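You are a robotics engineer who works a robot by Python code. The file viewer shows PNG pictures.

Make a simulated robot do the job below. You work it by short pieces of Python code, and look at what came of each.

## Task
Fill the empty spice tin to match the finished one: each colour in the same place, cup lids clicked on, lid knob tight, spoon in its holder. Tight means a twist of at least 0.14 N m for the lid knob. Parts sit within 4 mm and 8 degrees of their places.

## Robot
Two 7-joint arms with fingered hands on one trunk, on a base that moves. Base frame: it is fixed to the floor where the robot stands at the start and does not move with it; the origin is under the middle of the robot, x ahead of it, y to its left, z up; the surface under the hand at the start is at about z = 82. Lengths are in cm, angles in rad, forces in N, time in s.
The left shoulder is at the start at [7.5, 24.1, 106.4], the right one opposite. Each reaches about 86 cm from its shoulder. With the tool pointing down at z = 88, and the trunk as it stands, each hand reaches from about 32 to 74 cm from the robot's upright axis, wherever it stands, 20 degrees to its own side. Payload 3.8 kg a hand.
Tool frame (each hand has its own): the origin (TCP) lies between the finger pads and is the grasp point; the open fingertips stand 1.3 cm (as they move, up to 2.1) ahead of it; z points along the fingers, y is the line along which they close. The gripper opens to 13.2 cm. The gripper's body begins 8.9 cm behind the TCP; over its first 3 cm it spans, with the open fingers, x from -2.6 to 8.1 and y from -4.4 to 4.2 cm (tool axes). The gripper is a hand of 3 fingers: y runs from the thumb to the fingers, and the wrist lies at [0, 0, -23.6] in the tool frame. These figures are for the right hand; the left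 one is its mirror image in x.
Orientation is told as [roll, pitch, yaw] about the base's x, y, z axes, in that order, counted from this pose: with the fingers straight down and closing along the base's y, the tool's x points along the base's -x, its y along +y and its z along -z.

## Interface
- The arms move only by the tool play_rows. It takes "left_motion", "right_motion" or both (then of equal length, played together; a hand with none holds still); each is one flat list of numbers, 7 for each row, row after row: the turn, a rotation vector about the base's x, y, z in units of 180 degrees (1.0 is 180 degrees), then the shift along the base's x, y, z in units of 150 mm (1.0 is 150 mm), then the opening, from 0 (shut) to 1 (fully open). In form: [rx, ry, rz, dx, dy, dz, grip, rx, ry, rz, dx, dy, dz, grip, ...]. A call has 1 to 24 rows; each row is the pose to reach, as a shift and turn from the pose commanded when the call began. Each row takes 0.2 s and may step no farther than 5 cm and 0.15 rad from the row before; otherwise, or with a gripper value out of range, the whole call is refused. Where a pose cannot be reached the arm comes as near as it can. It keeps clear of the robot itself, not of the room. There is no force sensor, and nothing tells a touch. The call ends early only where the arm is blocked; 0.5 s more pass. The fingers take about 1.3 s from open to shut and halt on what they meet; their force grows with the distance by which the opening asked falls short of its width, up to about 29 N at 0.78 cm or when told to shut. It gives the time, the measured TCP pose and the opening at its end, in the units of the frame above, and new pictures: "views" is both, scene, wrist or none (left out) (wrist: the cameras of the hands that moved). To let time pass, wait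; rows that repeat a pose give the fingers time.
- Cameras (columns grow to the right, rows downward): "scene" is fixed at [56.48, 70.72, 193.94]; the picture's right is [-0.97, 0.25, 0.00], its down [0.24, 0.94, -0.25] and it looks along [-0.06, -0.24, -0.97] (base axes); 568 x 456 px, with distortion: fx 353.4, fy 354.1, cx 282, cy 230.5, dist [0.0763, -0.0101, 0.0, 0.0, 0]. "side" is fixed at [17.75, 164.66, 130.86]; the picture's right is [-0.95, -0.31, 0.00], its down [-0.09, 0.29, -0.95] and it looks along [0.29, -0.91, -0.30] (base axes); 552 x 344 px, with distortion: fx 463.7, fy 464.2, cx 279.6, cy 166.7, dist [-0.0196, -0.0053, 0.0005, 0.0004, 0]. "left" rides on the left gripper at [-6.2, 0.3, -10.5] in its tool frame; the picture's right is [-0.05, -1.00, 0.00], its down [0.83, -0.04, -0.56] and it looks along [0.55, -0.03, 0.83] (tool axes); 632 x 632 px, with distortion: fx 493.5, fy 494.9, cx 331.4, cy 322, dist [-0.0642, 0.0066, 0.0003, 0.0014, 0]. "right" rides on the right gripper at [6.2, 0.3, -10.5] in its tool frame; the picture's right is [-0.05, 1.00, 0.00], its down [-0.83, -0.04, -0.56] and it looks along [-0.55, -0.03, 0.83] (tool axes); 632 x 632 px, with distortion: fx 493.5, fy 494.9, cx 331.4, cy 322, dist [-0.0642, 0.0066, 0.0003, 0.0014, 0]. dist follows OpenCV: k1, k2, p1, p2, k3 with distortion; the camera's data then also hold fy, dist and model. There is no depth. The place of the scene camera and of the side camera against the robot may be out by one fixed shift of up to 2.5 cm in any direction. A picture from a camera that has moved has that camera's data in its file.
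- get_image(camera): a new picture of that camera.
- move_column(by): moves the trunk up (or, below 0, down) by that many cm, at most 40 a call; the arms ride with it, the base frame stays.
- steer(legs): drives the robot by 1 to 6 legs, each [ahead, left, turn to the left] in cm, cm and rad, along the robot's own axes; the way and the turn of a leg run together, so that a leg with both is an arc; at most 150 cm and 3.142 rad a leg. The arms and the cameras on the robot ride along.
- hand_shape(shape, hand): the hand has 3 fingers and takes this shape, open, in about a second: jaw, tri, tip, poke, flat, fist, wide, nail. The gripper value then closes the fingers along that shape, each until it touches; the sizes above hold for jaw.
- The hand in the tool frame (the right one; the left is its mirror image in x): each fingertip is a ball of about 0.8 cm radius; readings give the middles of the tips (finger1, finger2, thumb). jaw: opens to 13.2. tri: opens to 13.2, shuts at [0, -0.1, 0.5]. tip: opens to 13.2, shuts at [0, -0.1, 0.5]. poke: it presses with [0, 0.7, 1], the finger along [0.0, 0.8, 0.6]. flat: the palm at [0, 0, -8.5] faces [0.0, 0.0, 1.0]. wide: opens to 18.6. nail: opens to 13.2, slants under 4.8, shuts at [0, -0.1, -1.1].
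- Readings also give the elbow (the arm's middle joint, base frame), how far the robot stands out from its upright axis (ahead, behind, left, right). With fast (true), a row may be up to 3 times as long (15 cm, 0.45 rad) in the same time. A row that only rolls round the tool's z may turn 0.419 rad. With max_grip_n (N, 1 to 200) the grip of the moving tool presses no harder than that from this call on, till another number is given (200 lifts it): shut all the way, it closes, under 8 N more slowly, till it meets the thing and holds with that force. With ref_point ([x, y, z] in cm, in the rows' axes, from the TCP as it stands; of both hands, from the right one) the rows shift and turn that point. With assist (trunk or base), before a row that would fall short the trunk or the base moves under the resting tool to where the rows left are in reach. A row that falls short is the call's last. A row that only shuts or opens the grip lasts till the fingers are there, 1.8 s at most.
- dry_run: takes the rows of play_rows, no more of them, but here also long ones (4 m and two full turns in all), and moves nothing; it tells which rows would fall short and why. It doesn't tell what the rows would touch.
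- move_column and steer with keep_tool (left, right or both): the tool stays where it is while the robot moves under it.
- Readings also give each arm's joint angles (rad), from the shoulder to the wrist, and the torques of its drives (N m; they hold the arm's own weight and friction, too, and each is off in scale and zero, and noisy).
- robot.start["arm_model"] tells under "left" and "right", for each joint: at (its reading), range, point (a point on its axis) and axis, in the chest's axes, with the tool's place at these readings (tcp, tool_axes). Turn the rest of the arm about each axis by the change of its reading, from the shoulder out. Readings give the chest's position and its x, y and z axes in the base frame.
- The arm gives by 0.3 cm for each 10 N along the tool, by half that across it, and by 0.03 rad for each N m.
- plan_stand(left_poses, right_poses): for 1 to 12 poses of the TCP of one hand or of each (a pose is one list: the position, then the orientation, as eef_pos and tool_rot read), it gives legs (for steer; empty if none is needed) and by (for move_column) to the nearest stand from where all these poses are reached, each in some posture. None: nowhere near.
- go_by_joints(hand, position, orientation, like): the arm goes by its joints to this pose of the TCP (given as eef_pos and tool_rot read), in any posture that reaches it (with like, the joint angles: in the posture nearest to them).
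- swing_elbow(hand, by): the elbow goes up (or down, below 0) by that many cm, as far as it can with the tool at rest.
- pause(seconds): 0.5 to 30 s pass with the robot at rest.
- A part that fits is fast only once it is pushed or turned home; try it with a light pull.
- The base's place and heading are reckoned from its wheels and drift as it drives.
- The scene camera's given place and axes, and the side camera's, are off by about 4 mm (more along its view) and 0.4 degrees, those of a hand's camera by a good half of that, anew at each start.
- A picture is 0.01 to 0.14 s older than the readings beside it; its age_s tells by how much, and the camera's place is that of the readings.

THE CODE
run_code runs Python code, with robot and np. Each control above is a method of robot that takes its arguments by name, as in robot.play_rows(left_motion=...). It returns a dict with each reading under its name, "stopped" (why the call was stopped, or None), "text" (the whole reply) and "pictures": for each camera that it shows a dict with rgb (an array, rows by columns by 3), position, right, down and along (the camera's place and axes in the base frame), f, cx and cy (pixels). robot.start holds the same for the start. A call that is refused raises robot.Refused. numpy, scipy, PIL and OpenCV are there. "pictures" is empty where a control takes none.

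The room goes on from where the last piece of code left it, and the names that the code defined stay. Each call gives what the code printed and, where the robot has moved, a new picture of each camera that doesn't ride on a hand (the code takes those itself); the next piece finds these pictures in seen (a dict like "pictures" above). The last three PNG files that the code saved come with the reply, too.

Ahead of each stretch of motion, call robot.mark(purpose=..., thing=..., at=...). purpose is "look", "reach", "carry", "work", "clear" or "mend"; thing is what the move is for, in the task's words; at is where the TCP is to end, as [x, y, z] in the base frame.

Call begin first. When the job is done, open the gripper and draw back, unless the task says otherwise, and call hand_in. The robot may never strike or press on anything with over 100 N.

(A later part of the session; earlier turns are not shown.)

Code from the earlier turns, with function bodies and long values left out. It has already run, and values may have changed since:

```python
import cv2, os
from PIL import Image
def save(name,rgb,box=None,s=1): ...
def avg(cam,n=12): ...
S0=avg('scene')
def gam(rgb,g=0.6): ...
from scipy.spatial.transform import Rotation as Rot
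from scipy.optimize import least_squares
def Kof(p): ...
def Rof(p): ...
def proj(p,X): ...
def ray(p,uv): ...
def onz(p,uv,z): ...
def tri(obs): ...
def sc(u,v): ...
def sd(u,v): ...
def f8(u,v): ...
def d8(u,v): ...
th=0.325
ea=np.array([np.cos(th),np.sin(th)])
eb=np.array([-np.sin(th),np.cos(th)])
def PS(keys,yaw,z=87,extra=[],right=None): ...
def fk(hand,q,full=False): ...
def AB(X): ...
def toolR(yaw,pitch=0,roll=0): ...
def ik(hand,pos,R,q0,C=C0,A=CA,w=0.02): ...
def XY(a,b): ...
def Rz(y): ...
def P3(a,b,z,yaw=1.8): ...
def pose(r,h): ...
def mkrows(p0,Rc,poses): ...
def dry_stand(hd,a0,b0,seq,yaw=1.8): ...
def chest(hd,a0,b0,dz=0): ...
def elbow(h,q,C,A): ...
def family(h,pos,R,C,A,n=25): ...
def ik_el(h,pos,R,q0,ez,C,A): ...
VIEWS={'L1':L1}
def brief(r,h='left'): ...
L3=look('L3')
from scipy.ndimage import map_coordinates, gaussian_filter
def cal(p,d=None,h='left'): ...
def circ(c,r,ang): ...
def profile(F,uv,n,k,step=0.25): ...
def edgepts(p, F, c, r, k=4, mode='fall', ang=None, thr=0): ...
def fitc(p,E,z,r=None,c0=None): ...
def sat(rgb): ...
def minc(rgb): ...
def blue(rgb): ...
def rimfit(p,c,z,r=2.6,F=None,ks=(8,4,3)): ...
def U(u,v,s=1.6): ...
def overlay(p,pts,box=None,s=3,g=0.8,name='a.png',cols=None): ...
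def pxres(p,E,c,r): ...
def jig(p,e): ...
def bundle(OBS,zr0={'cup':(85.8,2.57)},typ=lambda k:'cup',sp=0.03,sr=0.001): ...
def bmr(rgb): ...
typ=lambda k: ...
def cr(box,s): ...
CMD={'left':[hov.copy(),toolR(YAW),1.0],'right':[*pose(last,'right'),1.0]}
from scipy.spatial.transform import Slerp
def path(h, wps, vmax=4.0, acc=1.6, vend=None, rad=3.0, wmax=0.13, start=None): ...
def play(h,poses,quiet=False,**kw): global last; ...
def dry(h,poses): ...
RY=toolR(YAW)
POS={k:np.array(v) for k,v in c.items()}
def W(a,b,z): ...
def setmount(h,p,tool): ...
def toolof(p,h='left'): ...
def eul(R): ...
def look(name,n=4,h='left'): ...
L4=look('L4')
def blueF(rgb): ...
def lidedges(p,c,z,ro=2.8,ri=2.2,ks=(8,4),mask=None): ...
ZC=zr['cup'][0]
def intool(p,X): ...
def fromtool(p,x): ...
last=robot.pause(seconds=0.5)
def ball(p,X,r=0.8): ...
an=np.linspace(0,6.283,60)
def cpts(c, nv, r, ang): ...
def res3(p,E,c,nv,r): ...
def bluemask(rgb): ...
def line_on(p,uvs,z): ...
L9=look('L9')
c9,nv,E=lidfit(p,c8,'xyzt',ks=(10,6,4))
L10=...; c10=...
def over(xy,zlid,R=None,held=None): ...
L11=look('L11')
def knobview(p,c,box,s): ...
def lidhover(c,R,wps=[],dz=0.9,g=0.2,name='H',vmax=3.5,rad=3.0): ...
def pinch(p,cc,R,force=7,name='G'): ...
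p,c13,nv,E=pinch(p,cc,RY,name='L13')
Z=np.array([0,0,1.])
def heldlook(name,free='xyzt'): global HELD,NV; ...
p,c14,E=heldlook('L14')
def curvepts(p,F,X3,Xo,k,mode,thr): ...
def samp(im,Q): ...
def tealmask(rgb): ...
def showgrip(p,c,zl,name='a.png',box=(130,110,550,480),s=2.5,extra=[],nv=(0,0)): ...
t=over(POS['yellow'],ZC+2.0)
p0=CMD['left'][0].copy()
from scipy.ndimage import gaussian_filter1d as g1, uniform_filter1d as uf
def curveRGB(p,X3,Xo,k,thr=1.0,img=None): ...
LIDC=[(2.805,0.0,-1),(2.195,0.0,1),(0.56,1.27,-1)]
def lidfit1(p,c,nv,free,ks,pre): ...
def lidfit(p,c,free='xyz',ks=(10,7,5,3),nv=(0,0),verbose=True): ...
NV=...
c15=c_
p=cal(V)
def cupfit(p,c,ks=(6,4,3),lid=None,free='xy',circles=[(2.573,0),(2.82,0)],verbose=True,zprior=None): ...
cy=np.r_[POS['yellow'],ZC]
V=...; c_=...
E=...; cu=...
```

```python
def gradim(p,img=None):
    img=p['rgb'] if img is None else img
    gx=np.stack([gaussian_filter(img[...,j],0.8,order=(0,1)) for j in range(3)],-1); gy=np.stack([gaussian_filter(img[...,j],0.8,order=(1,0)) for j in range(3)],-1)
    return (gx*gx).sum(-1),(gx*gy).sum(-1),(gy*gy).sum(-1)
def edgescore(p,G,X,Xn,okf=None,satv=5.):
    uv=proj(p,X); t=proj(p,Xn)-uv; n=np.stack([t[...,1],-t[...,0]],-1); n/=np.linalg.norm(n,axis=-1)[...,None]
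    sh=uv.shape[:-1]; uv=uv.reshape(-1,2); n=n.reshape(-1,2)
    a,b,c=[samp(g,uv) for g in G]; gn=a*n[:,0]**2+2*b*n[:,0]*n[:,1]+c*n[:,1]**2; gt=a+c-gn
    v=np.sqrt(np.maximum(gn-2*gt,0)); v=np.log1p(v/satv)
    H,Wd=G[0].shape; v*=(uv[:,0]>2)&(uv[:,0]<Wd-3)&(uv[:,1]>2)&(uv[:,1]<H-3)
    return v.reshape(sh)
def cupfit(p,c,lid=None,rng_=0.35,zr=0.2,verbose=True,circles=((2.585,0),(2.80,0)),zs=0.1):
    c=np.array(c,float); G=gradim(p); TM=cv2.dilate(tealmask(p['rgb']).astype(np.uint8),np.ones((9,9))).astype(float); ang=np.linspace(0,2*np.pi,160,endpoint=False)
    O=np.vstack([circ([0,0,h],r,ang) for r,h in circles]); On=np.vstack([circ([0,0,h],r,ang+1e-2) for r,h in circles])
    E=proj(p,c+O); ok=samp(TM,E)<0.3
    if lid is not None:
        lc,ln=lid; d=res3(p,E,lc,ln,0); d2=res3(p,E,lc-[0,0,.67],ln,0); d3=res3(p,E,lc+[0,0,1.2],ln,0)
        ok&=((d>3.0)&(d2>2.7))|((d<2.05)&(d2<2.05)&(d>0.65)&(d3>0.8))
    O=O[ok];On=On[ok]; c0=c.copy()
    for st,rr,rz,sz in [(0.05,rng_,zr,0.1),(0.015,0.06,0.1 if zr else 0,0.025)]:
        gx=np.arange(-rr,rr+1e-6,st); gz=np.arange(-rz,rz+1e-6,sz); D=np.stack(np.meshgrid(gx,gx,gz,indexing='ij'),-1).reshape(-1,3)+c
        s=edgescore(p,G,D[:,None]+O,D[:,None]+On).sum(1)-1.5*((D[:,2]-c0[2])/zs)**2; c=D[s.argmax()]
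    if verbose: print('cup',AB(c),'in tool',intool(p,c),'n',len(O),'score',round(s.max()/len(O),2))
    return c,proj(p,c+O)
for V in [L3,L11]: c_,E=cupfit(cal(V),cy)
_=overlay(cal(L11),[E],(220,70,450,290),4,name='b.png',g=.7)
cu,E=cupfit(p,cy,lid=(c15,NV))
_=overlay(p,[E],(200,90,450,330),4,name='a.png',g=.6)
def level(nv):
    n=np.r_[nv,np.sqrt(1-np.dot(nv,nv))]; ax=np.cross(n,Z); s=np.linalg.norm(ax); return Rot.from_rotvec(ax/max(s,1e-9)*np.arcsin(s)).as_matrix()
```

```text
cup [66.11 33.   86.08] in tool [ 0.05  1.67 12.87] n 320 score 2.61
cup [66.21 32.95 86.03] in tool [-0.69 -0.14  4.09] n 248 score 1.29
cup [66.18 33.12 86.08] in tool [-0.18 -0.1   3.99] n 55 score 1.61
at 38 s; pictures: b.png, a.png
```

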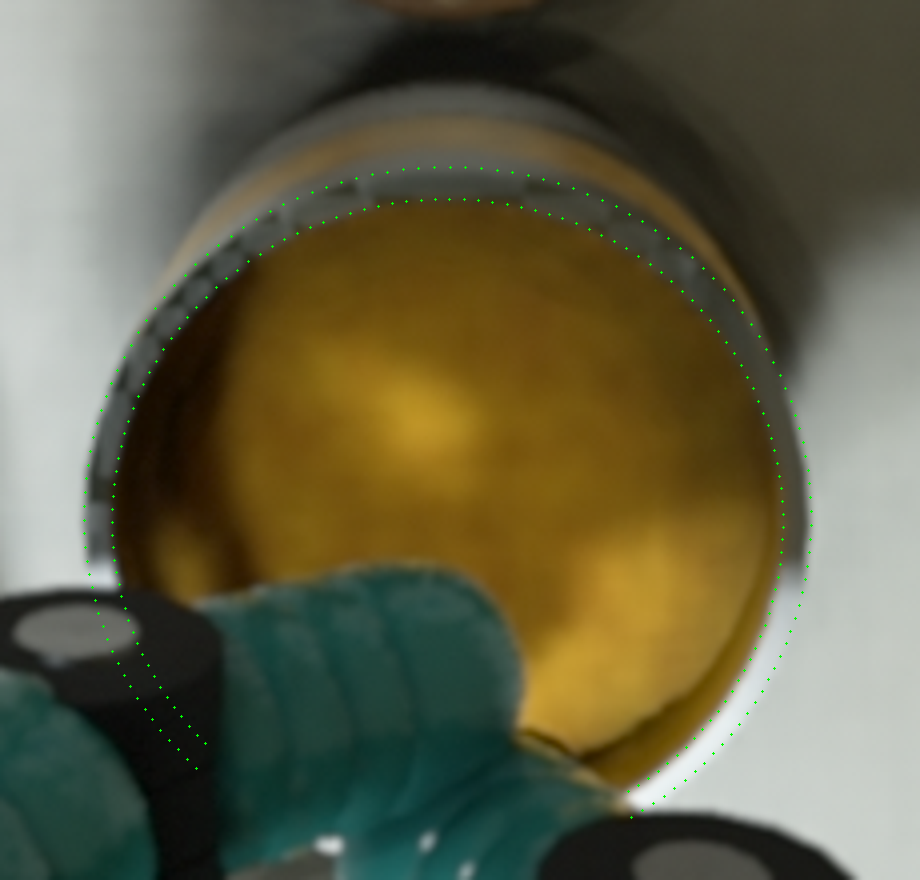

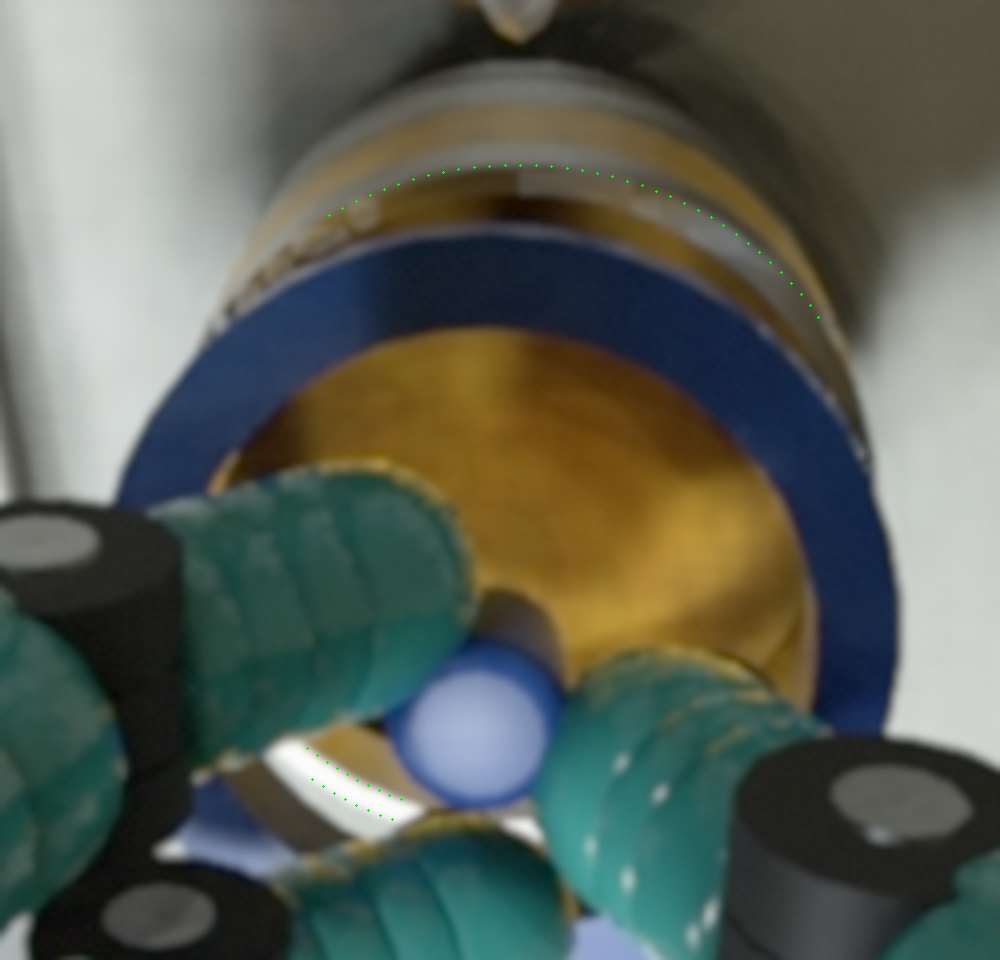

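```python
def incmd(p,X,h='left'): return CMD[h][0]+CMD[h][1]@intool(p,X)
HELD=np.array([-0.18,0.06,1.92]); NV=-0.045*ea+0.095*eb
CU=incmd(p,cu); RL=level(NV)@CMD['left'][1]
def lidat(dz,R=None): R=RL if R is None else R; return CU+[0,0,dz]-R@HELD
sl=Slerp([0,1],Rot.from_matrix([RY,RL]))
Rh=sl(0.55).as_matrix()
play('left',[(lidat(1.7,Rh),Rh,0),(lidat(1.2),RL,0),(lidat(0.8),RL,0),(lidat(0.45),RL,0),(lidat(0.15),RL,0)])
NV=np.zeros(2); p,c16,E=heldlook('L16'); print('cmd frame',AB(incmd(p,c16)-CU))
_=showgrip(p,c16,c16[2],extra=[E],box=(160,70,500,400),s=3,nv=NV)
D1=avg('side',6); save('b.png',gam(D1['rgb'],0.6),(260,160,310,215),18)
```

```text
t 38.7 AB [66.45 32.55 88.15] rot [0.053, -0.091, 1.798] w 0.29 q [ 1.47  1.49 -0.83  1.96 -1.47  1.75  1.18] elb [ 56.04  57.89 109.25] tq [ 8.71  5.49  4.46  1.35  0.12 -0.2  -0.01] tips [[-1.17, 1.04, 0.59], [1.16, 0.35, 0.33], [-0.02, -1.05, 0.27]]  
   err [ 0.02 -0.08  0.11]
L16 tool [66.33 32.62 88.32] [0.0513, -0.0902, 1.7979] err [-0.1  -0.02  0.29] 1
lid [66.18 32.99 86.52] tilt [0.01, -0.016] in tool [-0.19  0.09  1.84] inl 121 score 213 med 0.0086
cmd frame [-0.03  0.    0.23]
at 39 s; pictures: scene, side, a.png, b.png
```

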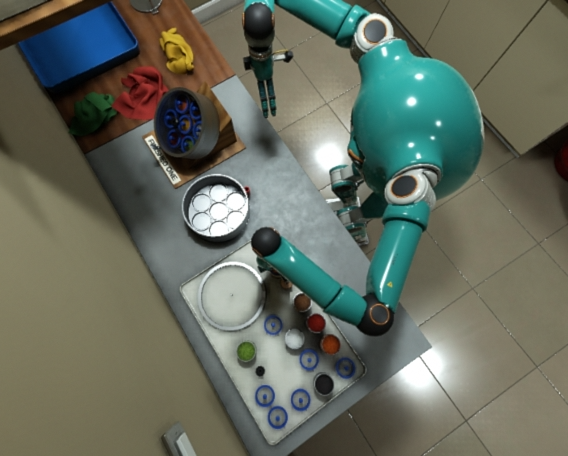

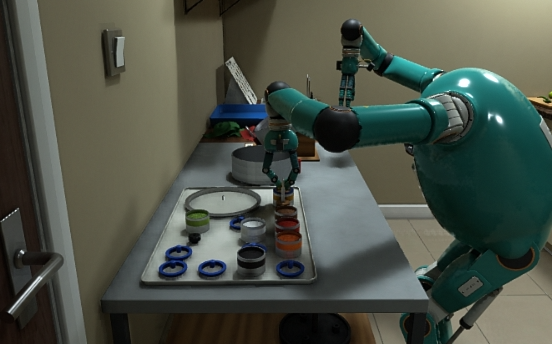

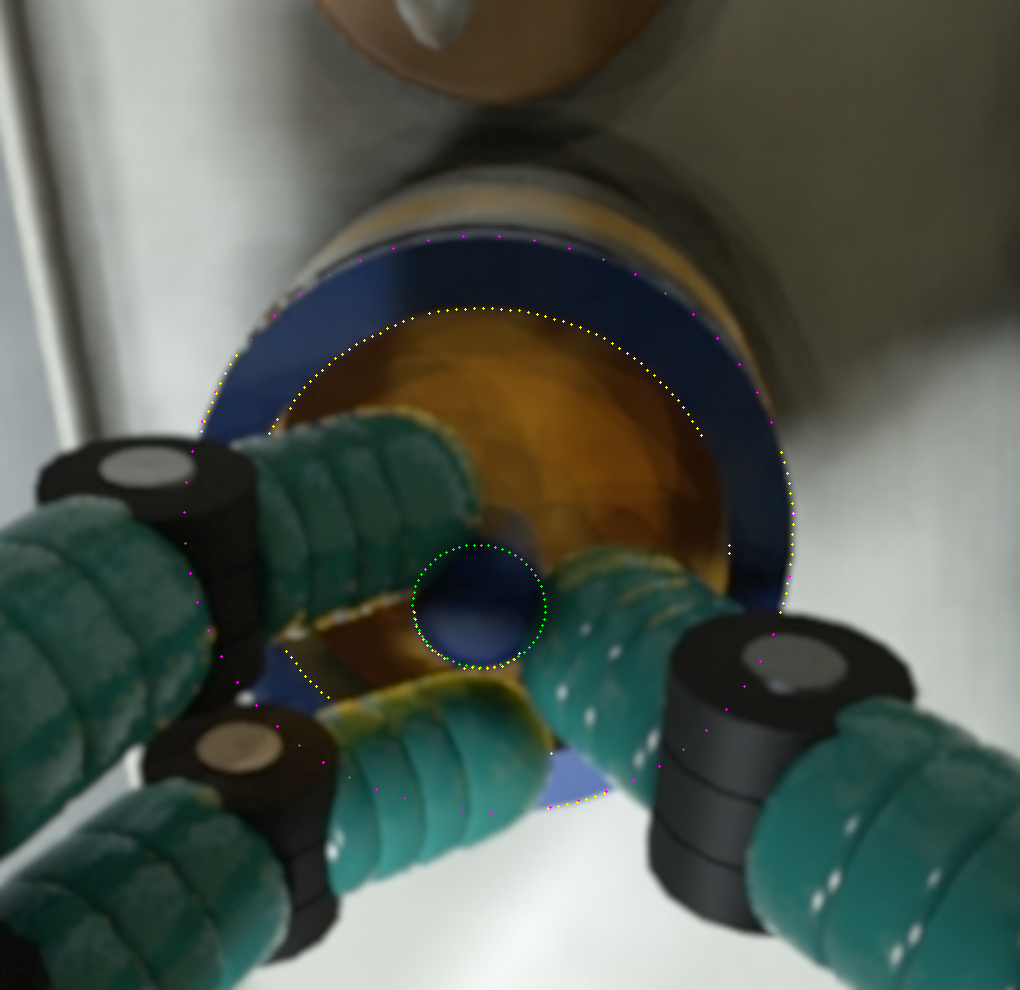

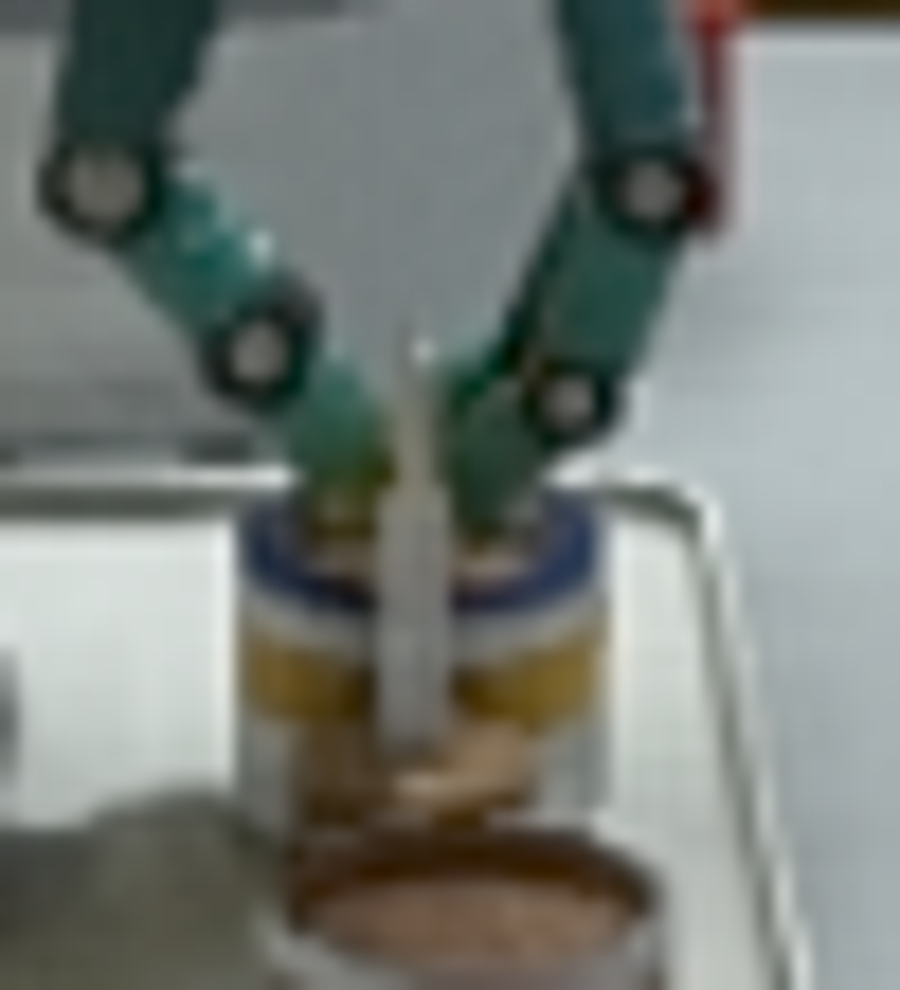

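```python
robot.mark(purpose='work',thing='cup lid on the yellow cup',at=list(lidat(-0.5)))
Dpre=D1
play('left',[(lidat(-0.15),RL,0),(lidat(-0.45),RL,0)])
p,c17,E=heldlook('L17')
_=showgrip(p,c17,c17[2],extra=[E],box=(160,70,500,400),s=3,nv=NV)
D1=avg('side',8); save('b.png',gam(D1['rgb'],0.6),(260,160,310,215),18)
```

```text
t 39.5 AB [66.46 32.83 88.12] rot [0.046, -0.089, 1.799] w 0.44 q [ 1.46  1.49 -0.83  1.96 -1.48  1.75  1.18] elb [ 55.91  57.93 108.86] tq [ 5.48  3.98  1.18  0.86  0.07 -0.46 -0.07] tips [[-1.23, 1.1, 0.51], [1.16, 0.35, 0.33], [-0.06, -0.88, 0.31]]  
   err [0.   0.19 0.77]
L17 tool [66.45 32.7  88.1 ] [0.0451, -0.0884, 1.7989] err [-0.01  0.07  0.75] 0
lid [66.23 33.06 86.35] tilt [0.008, -0.004] in tool [-0.18  0.17  1.78] inl 114 score 211 med 0.009
at 40 s; pictures: scene, side, a.png, b.png
```

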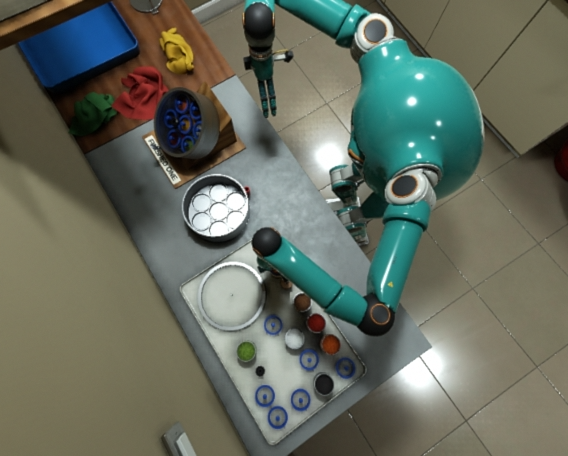

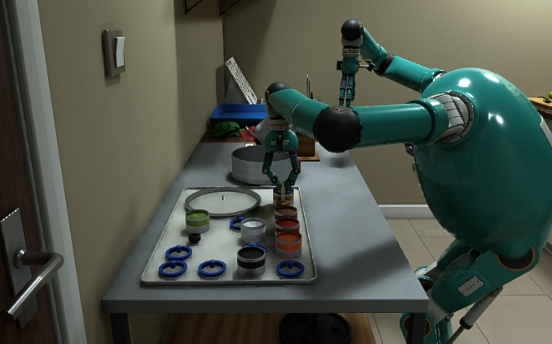

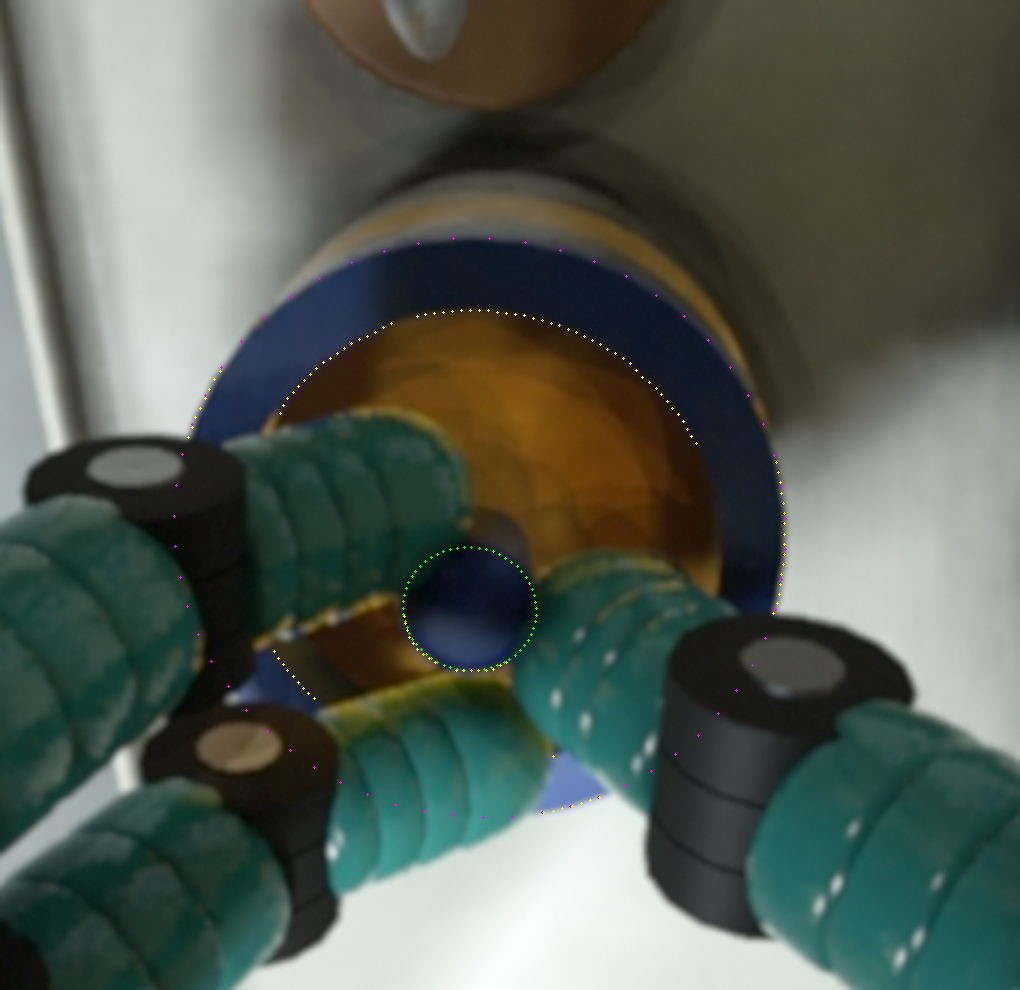

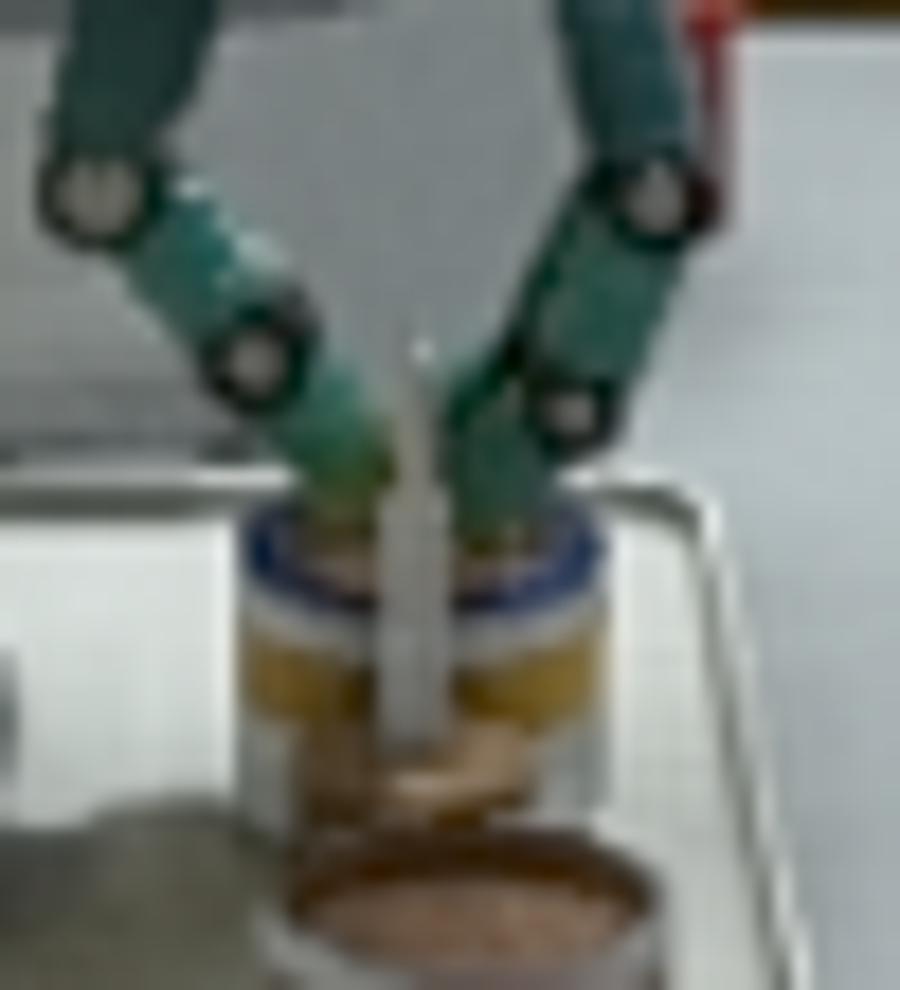

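```python
def jac(h,r):
    t,R,pts,axs=fk(h,r[h+'_joint angles'],True); A=np.array(r['chest axes']).T
    return np.vstack([A@np.cross(axs,t-pts).T/100,A@axs.T])
def force(h,r,tau0):
    J=jac(h,r); dt=np.array(r[h+'_joint torques'])-tau0; w=np.array([1,1,1,1,4,4,8.])
    return np.linalg.lstsq((J[:3].T)*w[:,None],dt*w,rcond=None)[0]
Rpress=last
play('left',[(lidat(0.2),RL,0),(lidat(0.6),RL,0),(lidat(0.95),RL,0)])
print('press force',force('left',Rpress,np.array(last['left_joint torques'])))
p,c18,E=heldlook('L18')
_=showgrip(p,c18,c18[2],extra=[E],box=(160,70,500,400),s=3,nv=NV)
D1=avg('side',8); save('b.png',gam(D1['rgb'],0.6),(260,160,310,215),18)
```

```text
t 40.5 AB [66.55 32.64 88.62] rot [0.055, -0.092, 1.796] w 0.37 q [ 1.48  1.49 -0.82  1.96 -1.47  1.76  1.17] elb [ 56.07  57.6  109.44] tq [10.71  6.27  6.2   0.84  0.11  0.15  0.02] tips [[-1.16, 1.03, 0.54], [1.19, 0.54, 0.44], [0.0, -1.05, 0.43]]  
   err [ 0.01 -0.01 -0.07]
press force [  0.66  -0.52 -16.06]
L18 tool [66.45 32.63 88.63] [0.0537, -0.089, 1.7958] err [-0.09 -0.01 -0.06] 1
lid [66.35 33.04 86.73] tilt [0.067, -0.085] in tool [-0.23  0.04  1.93] inl 130 score 234 med 0.0092
at 41 s; pictures: scene, side, a.png, b.png
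```

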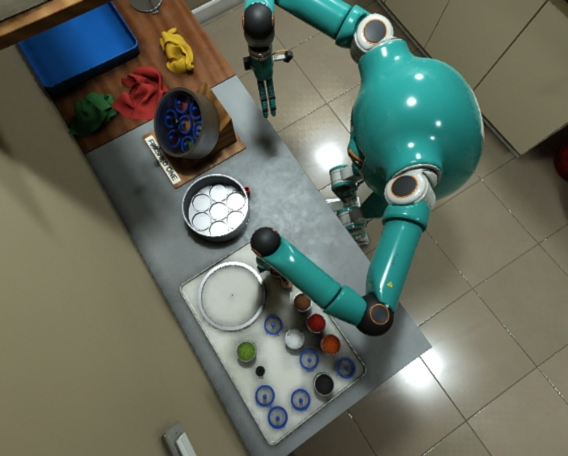

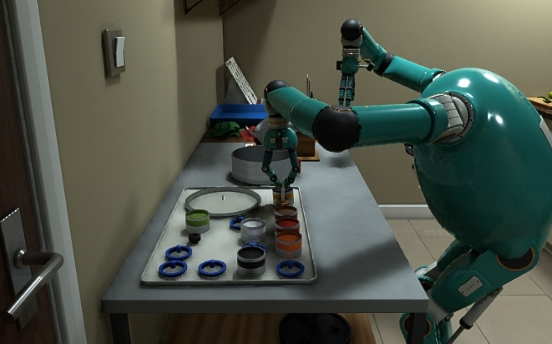

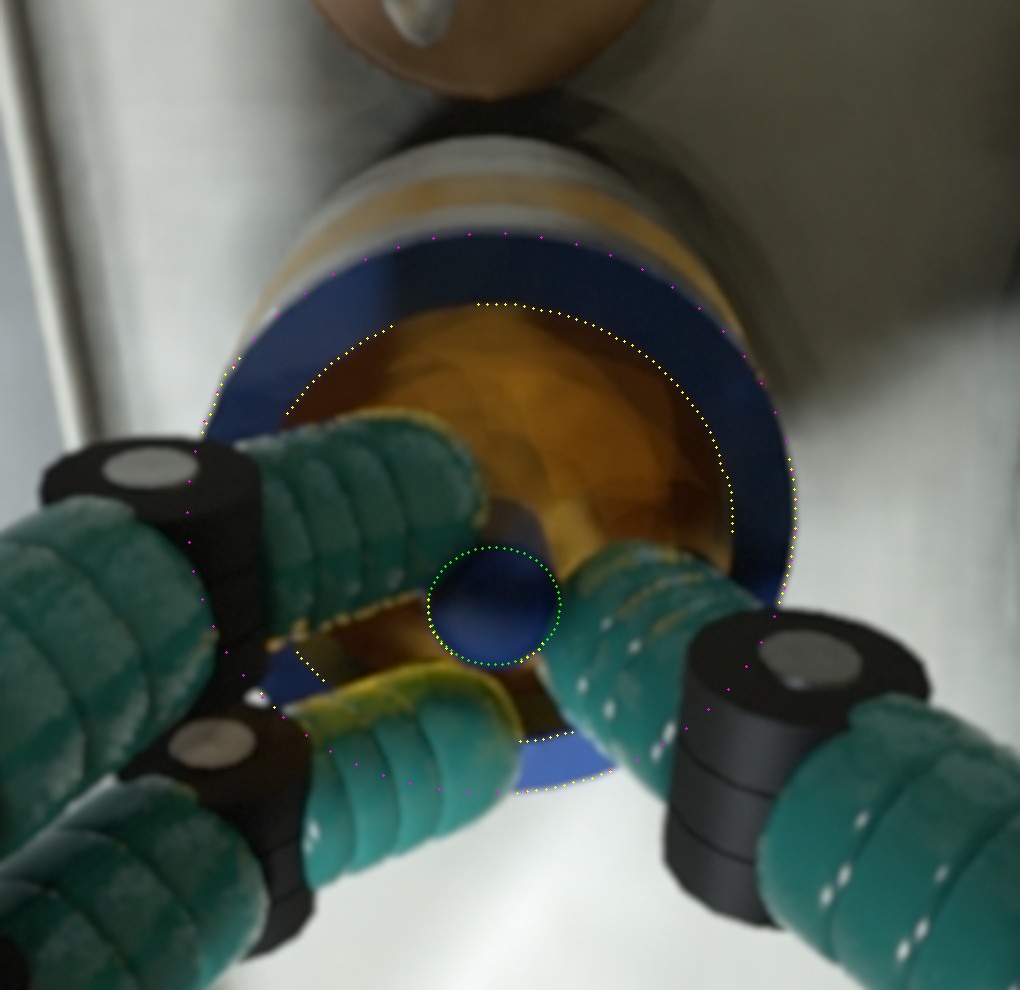

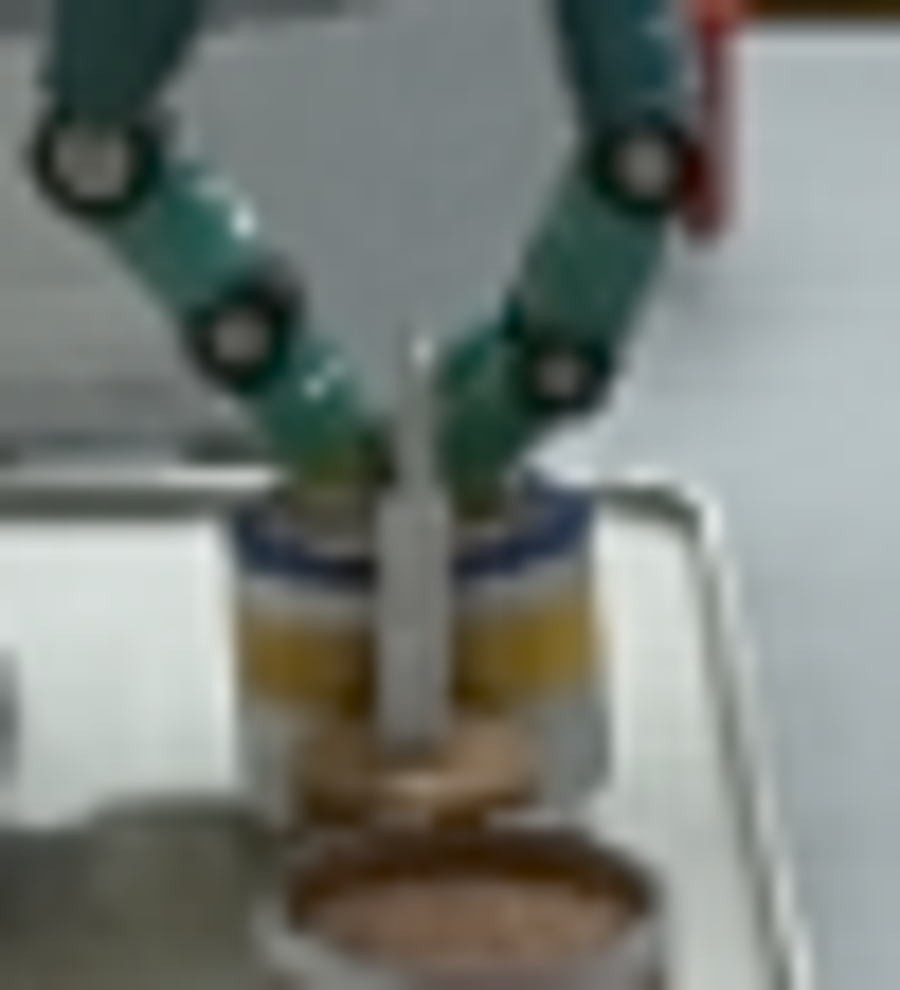

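```python
from scipy.optimize import minimize
q=cal(L3)
# rim: clicked points on the outer edge of the rim top (c.png crop), then refine
cc_=cr((230,420),3.5)
outer=np.array([cc_(113,400),cc_(250,205),cc_(450,103),cc_(650,78),cc_(900,122),cc_(1080,245),cc_(1030,505),cc_(800,630),cc_(570,662),cc_(300,615),cc_(150,500)])
for z in [88.5,89,89.5,90,90.5]:
    v,m,_=fitc(q,outer,z); print(z,AB(np.r_[v[:2],z]),v[2],m)
rings={'c':cc_(582,183),'f1':cc_(445,331),'f2':cc_(703,327)}
for z in [82.5,83,83.5]:
    X={k:onz(q,uv,z) for k,uv in rings.items()}; print(z,{k:AB(v)[:2] for k,v in X.items()},np.linalg.norm(X['f1']-X['f2']))
ss=cr((170,160),9)
Sring={'c':ss(440,462),'0':ss(588,378),'1':ss(438,298),'2':ss(285,385),'3':ss(285,553)}
print({k:AB(onz(S0,uv,84.8))[:2] for k,uv in Sring.items()})
ims=[overlay(cal(VIEWS[v]),[],(150,430,600,632),2.2,name=None,g=.6) for v in ['L4','L11']]
Image.fromarray(np.vstack(ims)).save('a.png')
```

```text
88.5 [72.14  5.39 88.5 ] 10.43523657385294 0.028469331533719
89 [72.05  6.19 89.  ] 10.186226733837758 0.027886773268132714
89.5 [71.96  7.   89.5 ] 9.937213129894207 0.027295941700376858
90 [71.86  7.8  90.  ] 9.688196627692944 0.026697635492418215
90.5 [71.77  8.61 90.5 ] 9.43917702841994 0.02609254384070603
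82.5 {'c': array([72.2 ,  5.82]), 'f1': array([68.87,  0.13]), 'f2': array([75.51, -0.01])} 6.639727715420439
83 {'c': array([72.12,  6.44]), 'f1': array([68.86,  0.86]), 'f2': array([75.38,  0.72])} 6.5165270995895925
83.5 {'c': array([72.05,  7.06]), 'f1': array([68.85,  1.58]), 'f2': array([75.24,  1.44])} 6.393326483758734
{'c': array([74.32,  8.72]), '0': array([68.23,  8.9 ]), '1': array([71.2 ,  3.33]), '2': array([77.49,  3.2 ]), '3': array([80.63,  8.65])}
at 41 s; pictures: a.png
```

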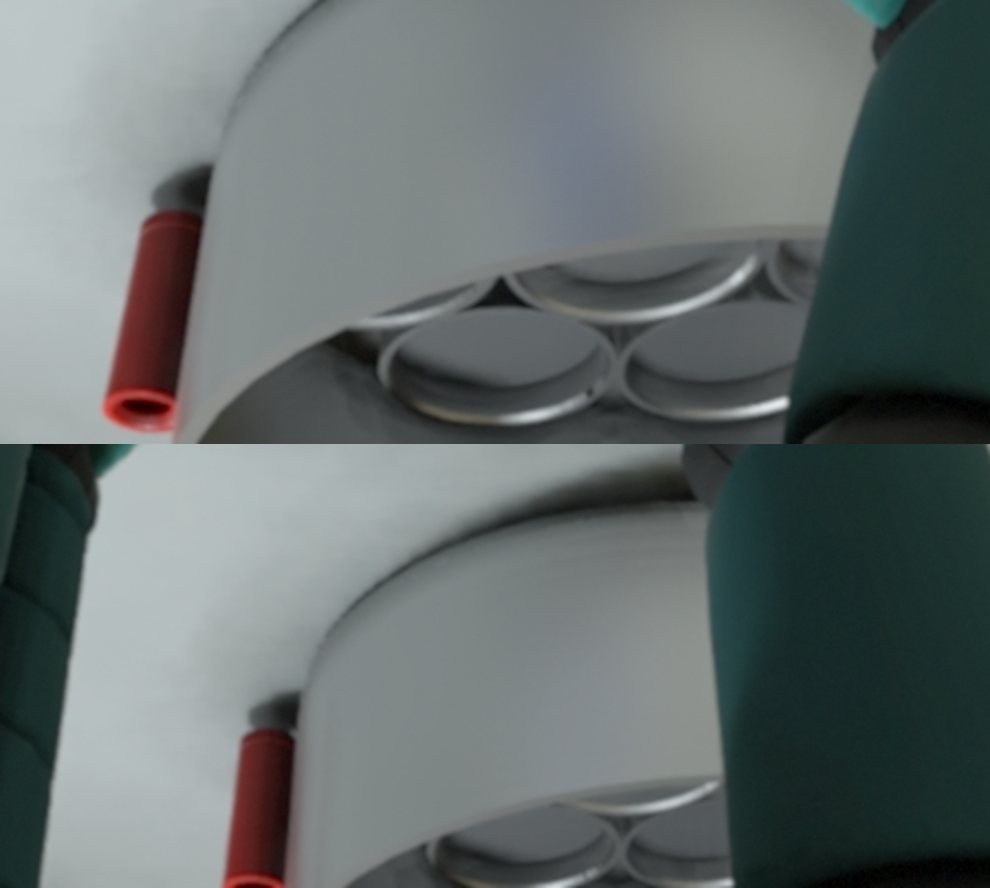

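```python
TIN=dict(c=XY(72.0,7.3),phi=th-0.02,pitch=6.33,zr=83.7,ri=2.95,ro=3.13,zt=89.7,Ri=9.6,Ro=9.83)
def seats(T): return [np.array(T['c'])]+[T['c']+T['pitch']*np.array([np.cos(T['phi']+k*np.pi/3),np.sin(T['phi']+k*np.pi/3)]) for k in range(6)]
def tinpts(T,da=0):
    a1=np.linspace(0,2*np.pi,200,endpoint=False)+da; a2=np.linspace(0,2*np.pi,60,endpoint=False)+da
    X=[circ(np.r_[T['c'],T['zt']],r,a1) for r in (T['Ri'],T['Ro'])]
    for s in seats(T): X+=[circ(np.r_[s,T['zr']],r,a2) for r in (T['ri'],T['ro'])]
    return np.vstack(X)
def handmask(p):
    m=tealmask(p['rgb']).astype(np.uint8); m=cv2.morphologyEx(m,cv2.MORPH_OPEN,np.ones((5,5))); m=cv2.morphologyEx(m,cv2.MORPH_CLOSE,np.ones((45,45))); return cv2.dilate(m,np.ones((13,13))).astype(float)
def raycyl(p,X,c,r,z0,z1):
    # True where the sight line to X passes through an upright cylinder
    C=p['position']; hit=np.zeros(len(X),bool)
    for z in np.linspace(z0,z1,12):
        t=(z-C[2])/(X[:,2]-C[2]); Y=C+(X-C)*t[:,None]; hit|=(np.linalg.norm(Y[:,:2]-c[:2],axis=1)<r)&(t<0.995)
    return hit
def tinvis(p,T,held=None,filled=()):
    X=tinpts(T); C=p['position']; t=(T['zt']-C[2])/(X[:,2]-C[2]); Y=C+(X-C)*t[:,None]
    ok=(np.linalg.norm(Y[:,:2]-T['c'],axis=1)<T['Ri']-0.25); ok[:400]=True
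    uv=proj(p,X); ok&=(uv>4).all(1)&(uv<627).all(1)&(samp(handmask(p),uv)<0.3)&((X-C)@p['along']>2)
    if held is not None: ok&=~raycyl(p,X,held,3.1,held[2]-4.3,held[2]+.2)
    for k in filled: ok&=~raycyl(p,X,seats(T)[k],2.95,82.3,86.5)
    return ok
def tinfit(views,T,free,held=None,filled=(),smooth=(2.5,0.8),verbose=True):
    T=dict(T); keys=[k for k in free if k!='c']
    def un(x):
        U_=dict(T); U_['c']=T['c']+x[:2]
        for i,k in enumerate(keys): U_[k]=T[k]+x[2+i]*(0.1 if k=='phi' else 1)
        return U_
    oks=[tinvis(p,T,held,filled) for p in views]; x=np.zeros(2+len(keys))
    for sg in smooth:
        Gs=[gradim(p) for p in views]
        if sg>1: Gs=[[gaussian_filter(g,sg) for g in G] for G in Gs]
        def f(x):
            U_=un(x); X=tinpts(U_); Xn=tinpts(U_,1e-2)
            return -sum(edgescore(p,G,X[ok],Xn[ok],satv=2.).sum() for p,G,ok in zip(views,Gs,oks))
        s=minimize(f,x,method='Nelder-Mead',options=dict(initial_simplex=np.vstack([x,x+np.eye(len(x))*(0.12 if sg>1 else 0.04)]),xatol=2e-3,fatol=1e-2,maxfev=2500)); x=s.x
    T=un(x)
    if verbose: print('tin',AB(np.r_[T['c'],0])[:2],{k:round(float(T[k]-(th if k=='phi' else 0)),3) for k in T if k!='c'},'score',round(-s.fun/sum(o.sum() for o in oks),2),'n',sum(o.sum() for o in oks))
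    return T
vs=[cal(VIEWS[v]) for v in ['L3','L4','L11']]
T1=tinfit(vs,TIN,['c','phi','pitch','zr','zt'],smooth=(3,1.5))
T1=tinfit(vs,T1,['c','phi','pitch','zr','zt','ri','ro','Ri','Ro'],smooth=(0.8,0.8))
ims=[overlay(p,[proj(p,tinpts(T1)[tinvis(p,T1)])],(240,420,580,632),3,name=None,g=.6) for p in vs[:2]]
Image.fromarray(np.vstack(ims)).save('a.png')
```

```text
tin [72.    6.99] {'phi': 0.003, 'pitch': 6.305, 'zr': 83.542, 'ri': 2.95, 'ro': 3.13, 'zt': 89.424, 'Ri': 9.6, 'Ro': 9.83} score 1.95 n 1260
tin [72.11  6.43] {'phi': -0.012, 'pitch': 6.41, 'zr': 83.205, 'ri': 3.178, 'ro': 3.177, 'zt': 89.136, 'Ri': 9.89, 'Ro': 9.914} score 2.02 n 1328
at 41 s; pictures: a.png
```

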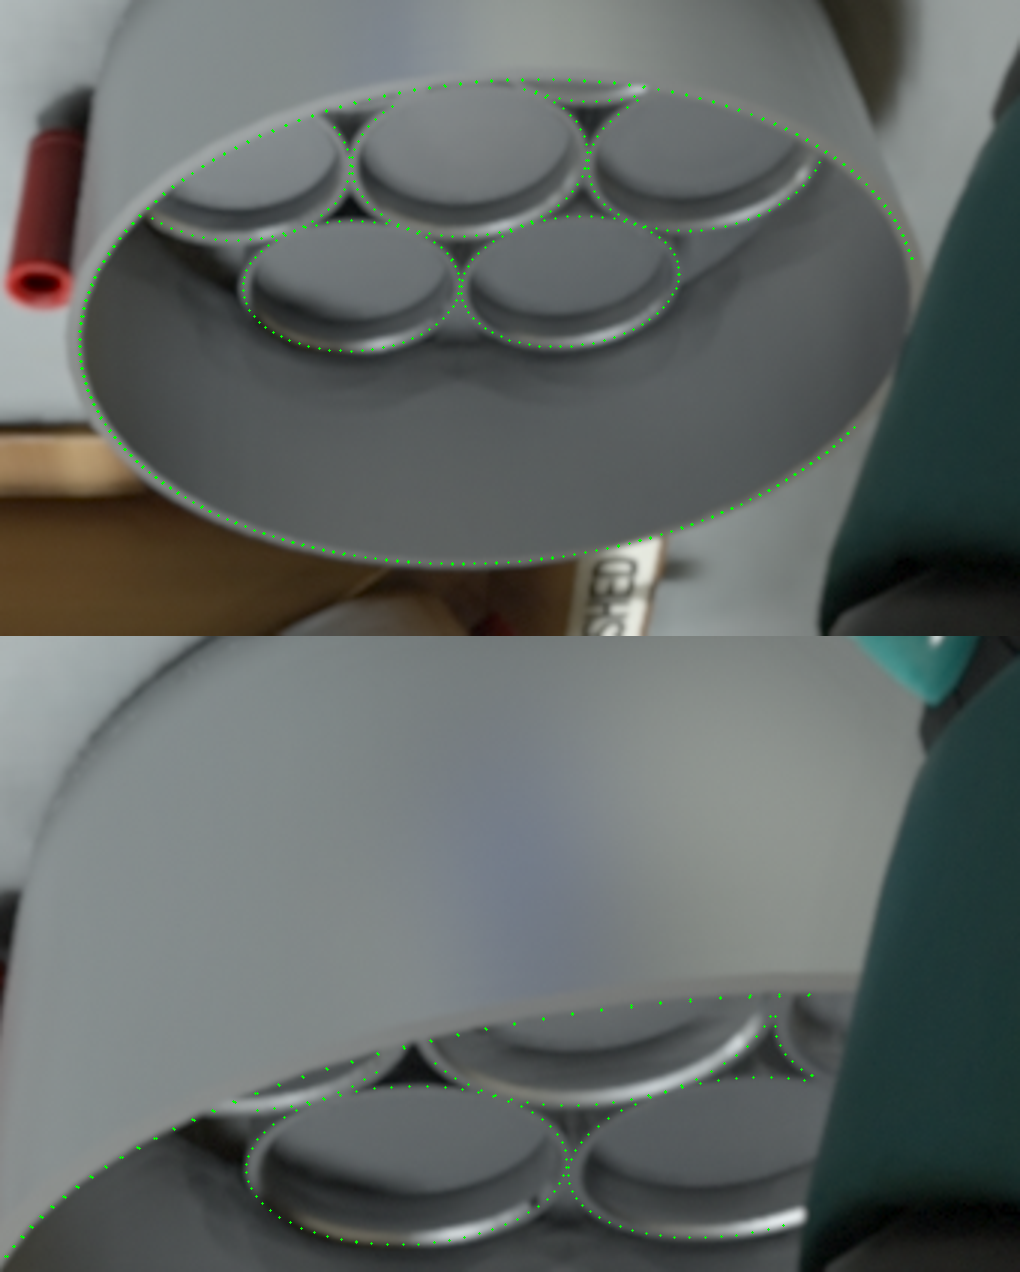

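```python
TIN=dict(c=XY(72.03,6.9),phi=th-0.012,pitch=6.35,zr=83.4,ri=2.98,ro=3.16,zt=89.4,Ri=9.8,Ro=10.0)
ZH=95.0
t=over(TIN['c'],ZH); p0=CMD['left'][0].copy()
robot.mark(purpose='carry',thing='yellow cup',at=list(over(TIN['c'],86.5)))
ps=path('left',[(np.r_[p0[:2]-1.0*eb,t[2]+0.3],RY,0),(t,RY,0)],vmax=3.6,acc=1.0,rad=6)
dry('left',ps); play('left',ps)
NV=np.zeros(2); p,c19,E=heldlook('L19')
_=showgrip(p,c19,c19[2],extra=[E,proj(p,tinpts(TIN)[tinvis(p,TIN,c19)])],box=(0,0,632,632),s=1.7,nv=NV)
```

```text
every row is in reach
t 43.7 AB [72.06  6.75 96.94] rot [0.001, -0.001, 1.797] w 0.19 q [ 2.1   0.81 -1.18  1.18 -1.49  1.79  1.18] elb [ 61.03  33.56 113.63] tq [17.54  3.67  5.82  1.27  0.05  0.01  0.1 ] tips [[-1.16, 1.03, 0.54], [1.25, 0.29, 0.29], [-0.02, -1.0, 0.43]]  
   err [0.01 0.09 0.01]
L19 tool [72.15  6.6  96.86] [0.0004, -0.0005, 1.7975] err [ 0.11 -0.07 -0.07] 1
lid [72.07  6.81 94.95] tilt [-0.015, 0.022] in tool [-0.2  0.1  1.9] inl 123 score 193 med 0.0075
at 44 s; pictures: scene, side, a.png
```

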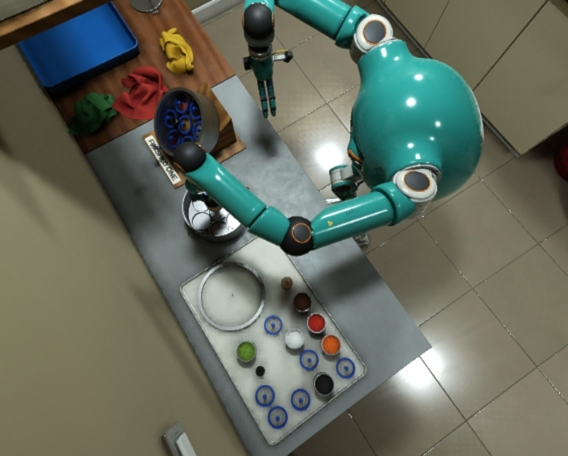

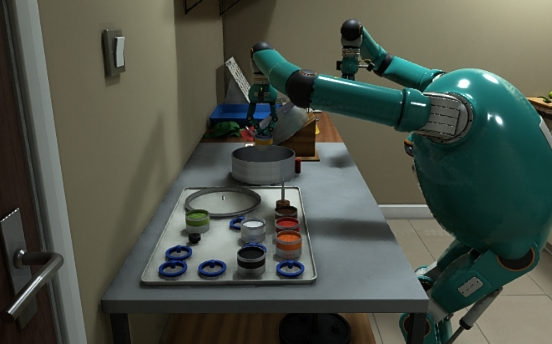

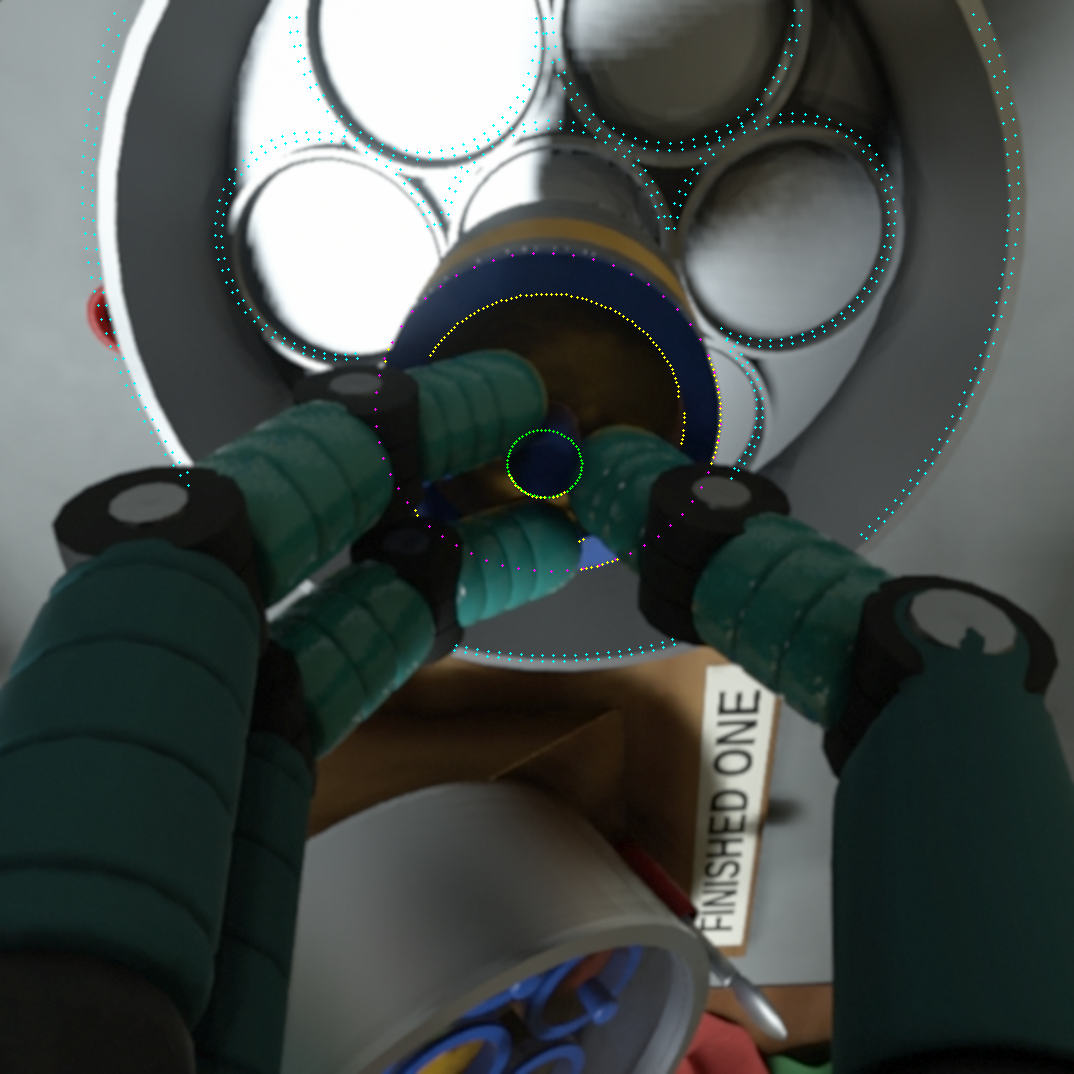

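```python
p=cal(VIEWS['L19'])
def tinfit2(views,helds,T,free,filled=(),smooth=(2.5,0.8),verbose=True,link=True):
    T=dict(T); keys=[k for k in free if k!='c']
    def un(x):
        U_=dict(T); U_['c']=T['c']+x[:2]
        for i,k in enumerate(keys): U_[k]=T[k]+x[2+i]*(0.1 if k=='phi' else 1)
        if link: U_['ri']=U_['ro']-(T['ro']-T['ri']); U_['Ri']=U_['Ro']-(T['Ro']-T['Ri'])
        return U_
    x=np.zeros(2+len(keys))
    for sg in smooth:
        oks=[tinvis(p,un(x),h,filled) for p,h in zip(views,helds)]
        Gs=[gradim(p) for p in views]
        if sg>1: Gs=[[gaussian_filter(g,sg) for g in G] for G in Gs]
        def f(x):
            U_=un(x); X=tinpts(U_); Xn=tinpts(U_,1e-2)
            return -sum(edgescore(p,G,X[ok],Xn[ok],satv=2.).sum() for p,G,ok in zip(views,Gs,oks))
        s=minimize(f,x,method='Nelder-Mead',options=dict(initial_simplex=np.vstack([x,x+np.eye(len(x))*(0.15 if sg>1 else 0.04)]),xatol=2e-3,fatol=1e-2,maxfev=2500)); x=s.x
    T=un(x)
    if verbose: print('tin',AB(np.r_[T['c'],0])[:2],{k:round(float(T[k]-(th if k=='phi' else 0)),3) for k in T if k!='c'},'score',round(-s.fun/sum(o.sum() for o in oks),2),'n',sum(o.sum() for o in oks))
    return T
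T0=dict(c=XY(72.25,6.5),phi=th-0.012,pitch=6.36,zr=83.2,ri=2.98,ro=3.17,zt=89.2,Ri=9.78,Ro=10.05)
T1=tinfit2([p,cal(L3)],[c19,None],T0,['c','phi','pitch','zr','zt','ro','Ro'],smooth=(2,0.8,0.8))
T2=tinfit2([p],[c19],T1,['c','phi','zr','zt','ro','ri','Ro','Ri'],smooth=(0.8,),link=False)
_=overlay(p,[proj(p,tinpts(T2)[tinvis(p,T2,c19)])],(30,0,632,320),2.6,g=.7)
save('b.png',gam(p['rgb'],0.55),(200,470,490,632),4)
```

```text
tin [72.22  6.46] {'phi': -0.014, 'pitch': 6.433, 'zr': 83.008, 'ri': 2.91, 'ro': 3.1, 'zt': 89.161, 'Ri': 9.825, 'Ro': 10.095} score 1.89 n 1412
tin [72.25  6.41] {'phi': -0.003, 'pitch': 6.433, 'zr': 83.271, 'ri': 2.941, 'ro': 2.94, 'zt': 88.962, 'Ri': 9.885, 'Ro': 10.26} score 2.48 n 596
at 44 s; pictures: a.png, b.png
```

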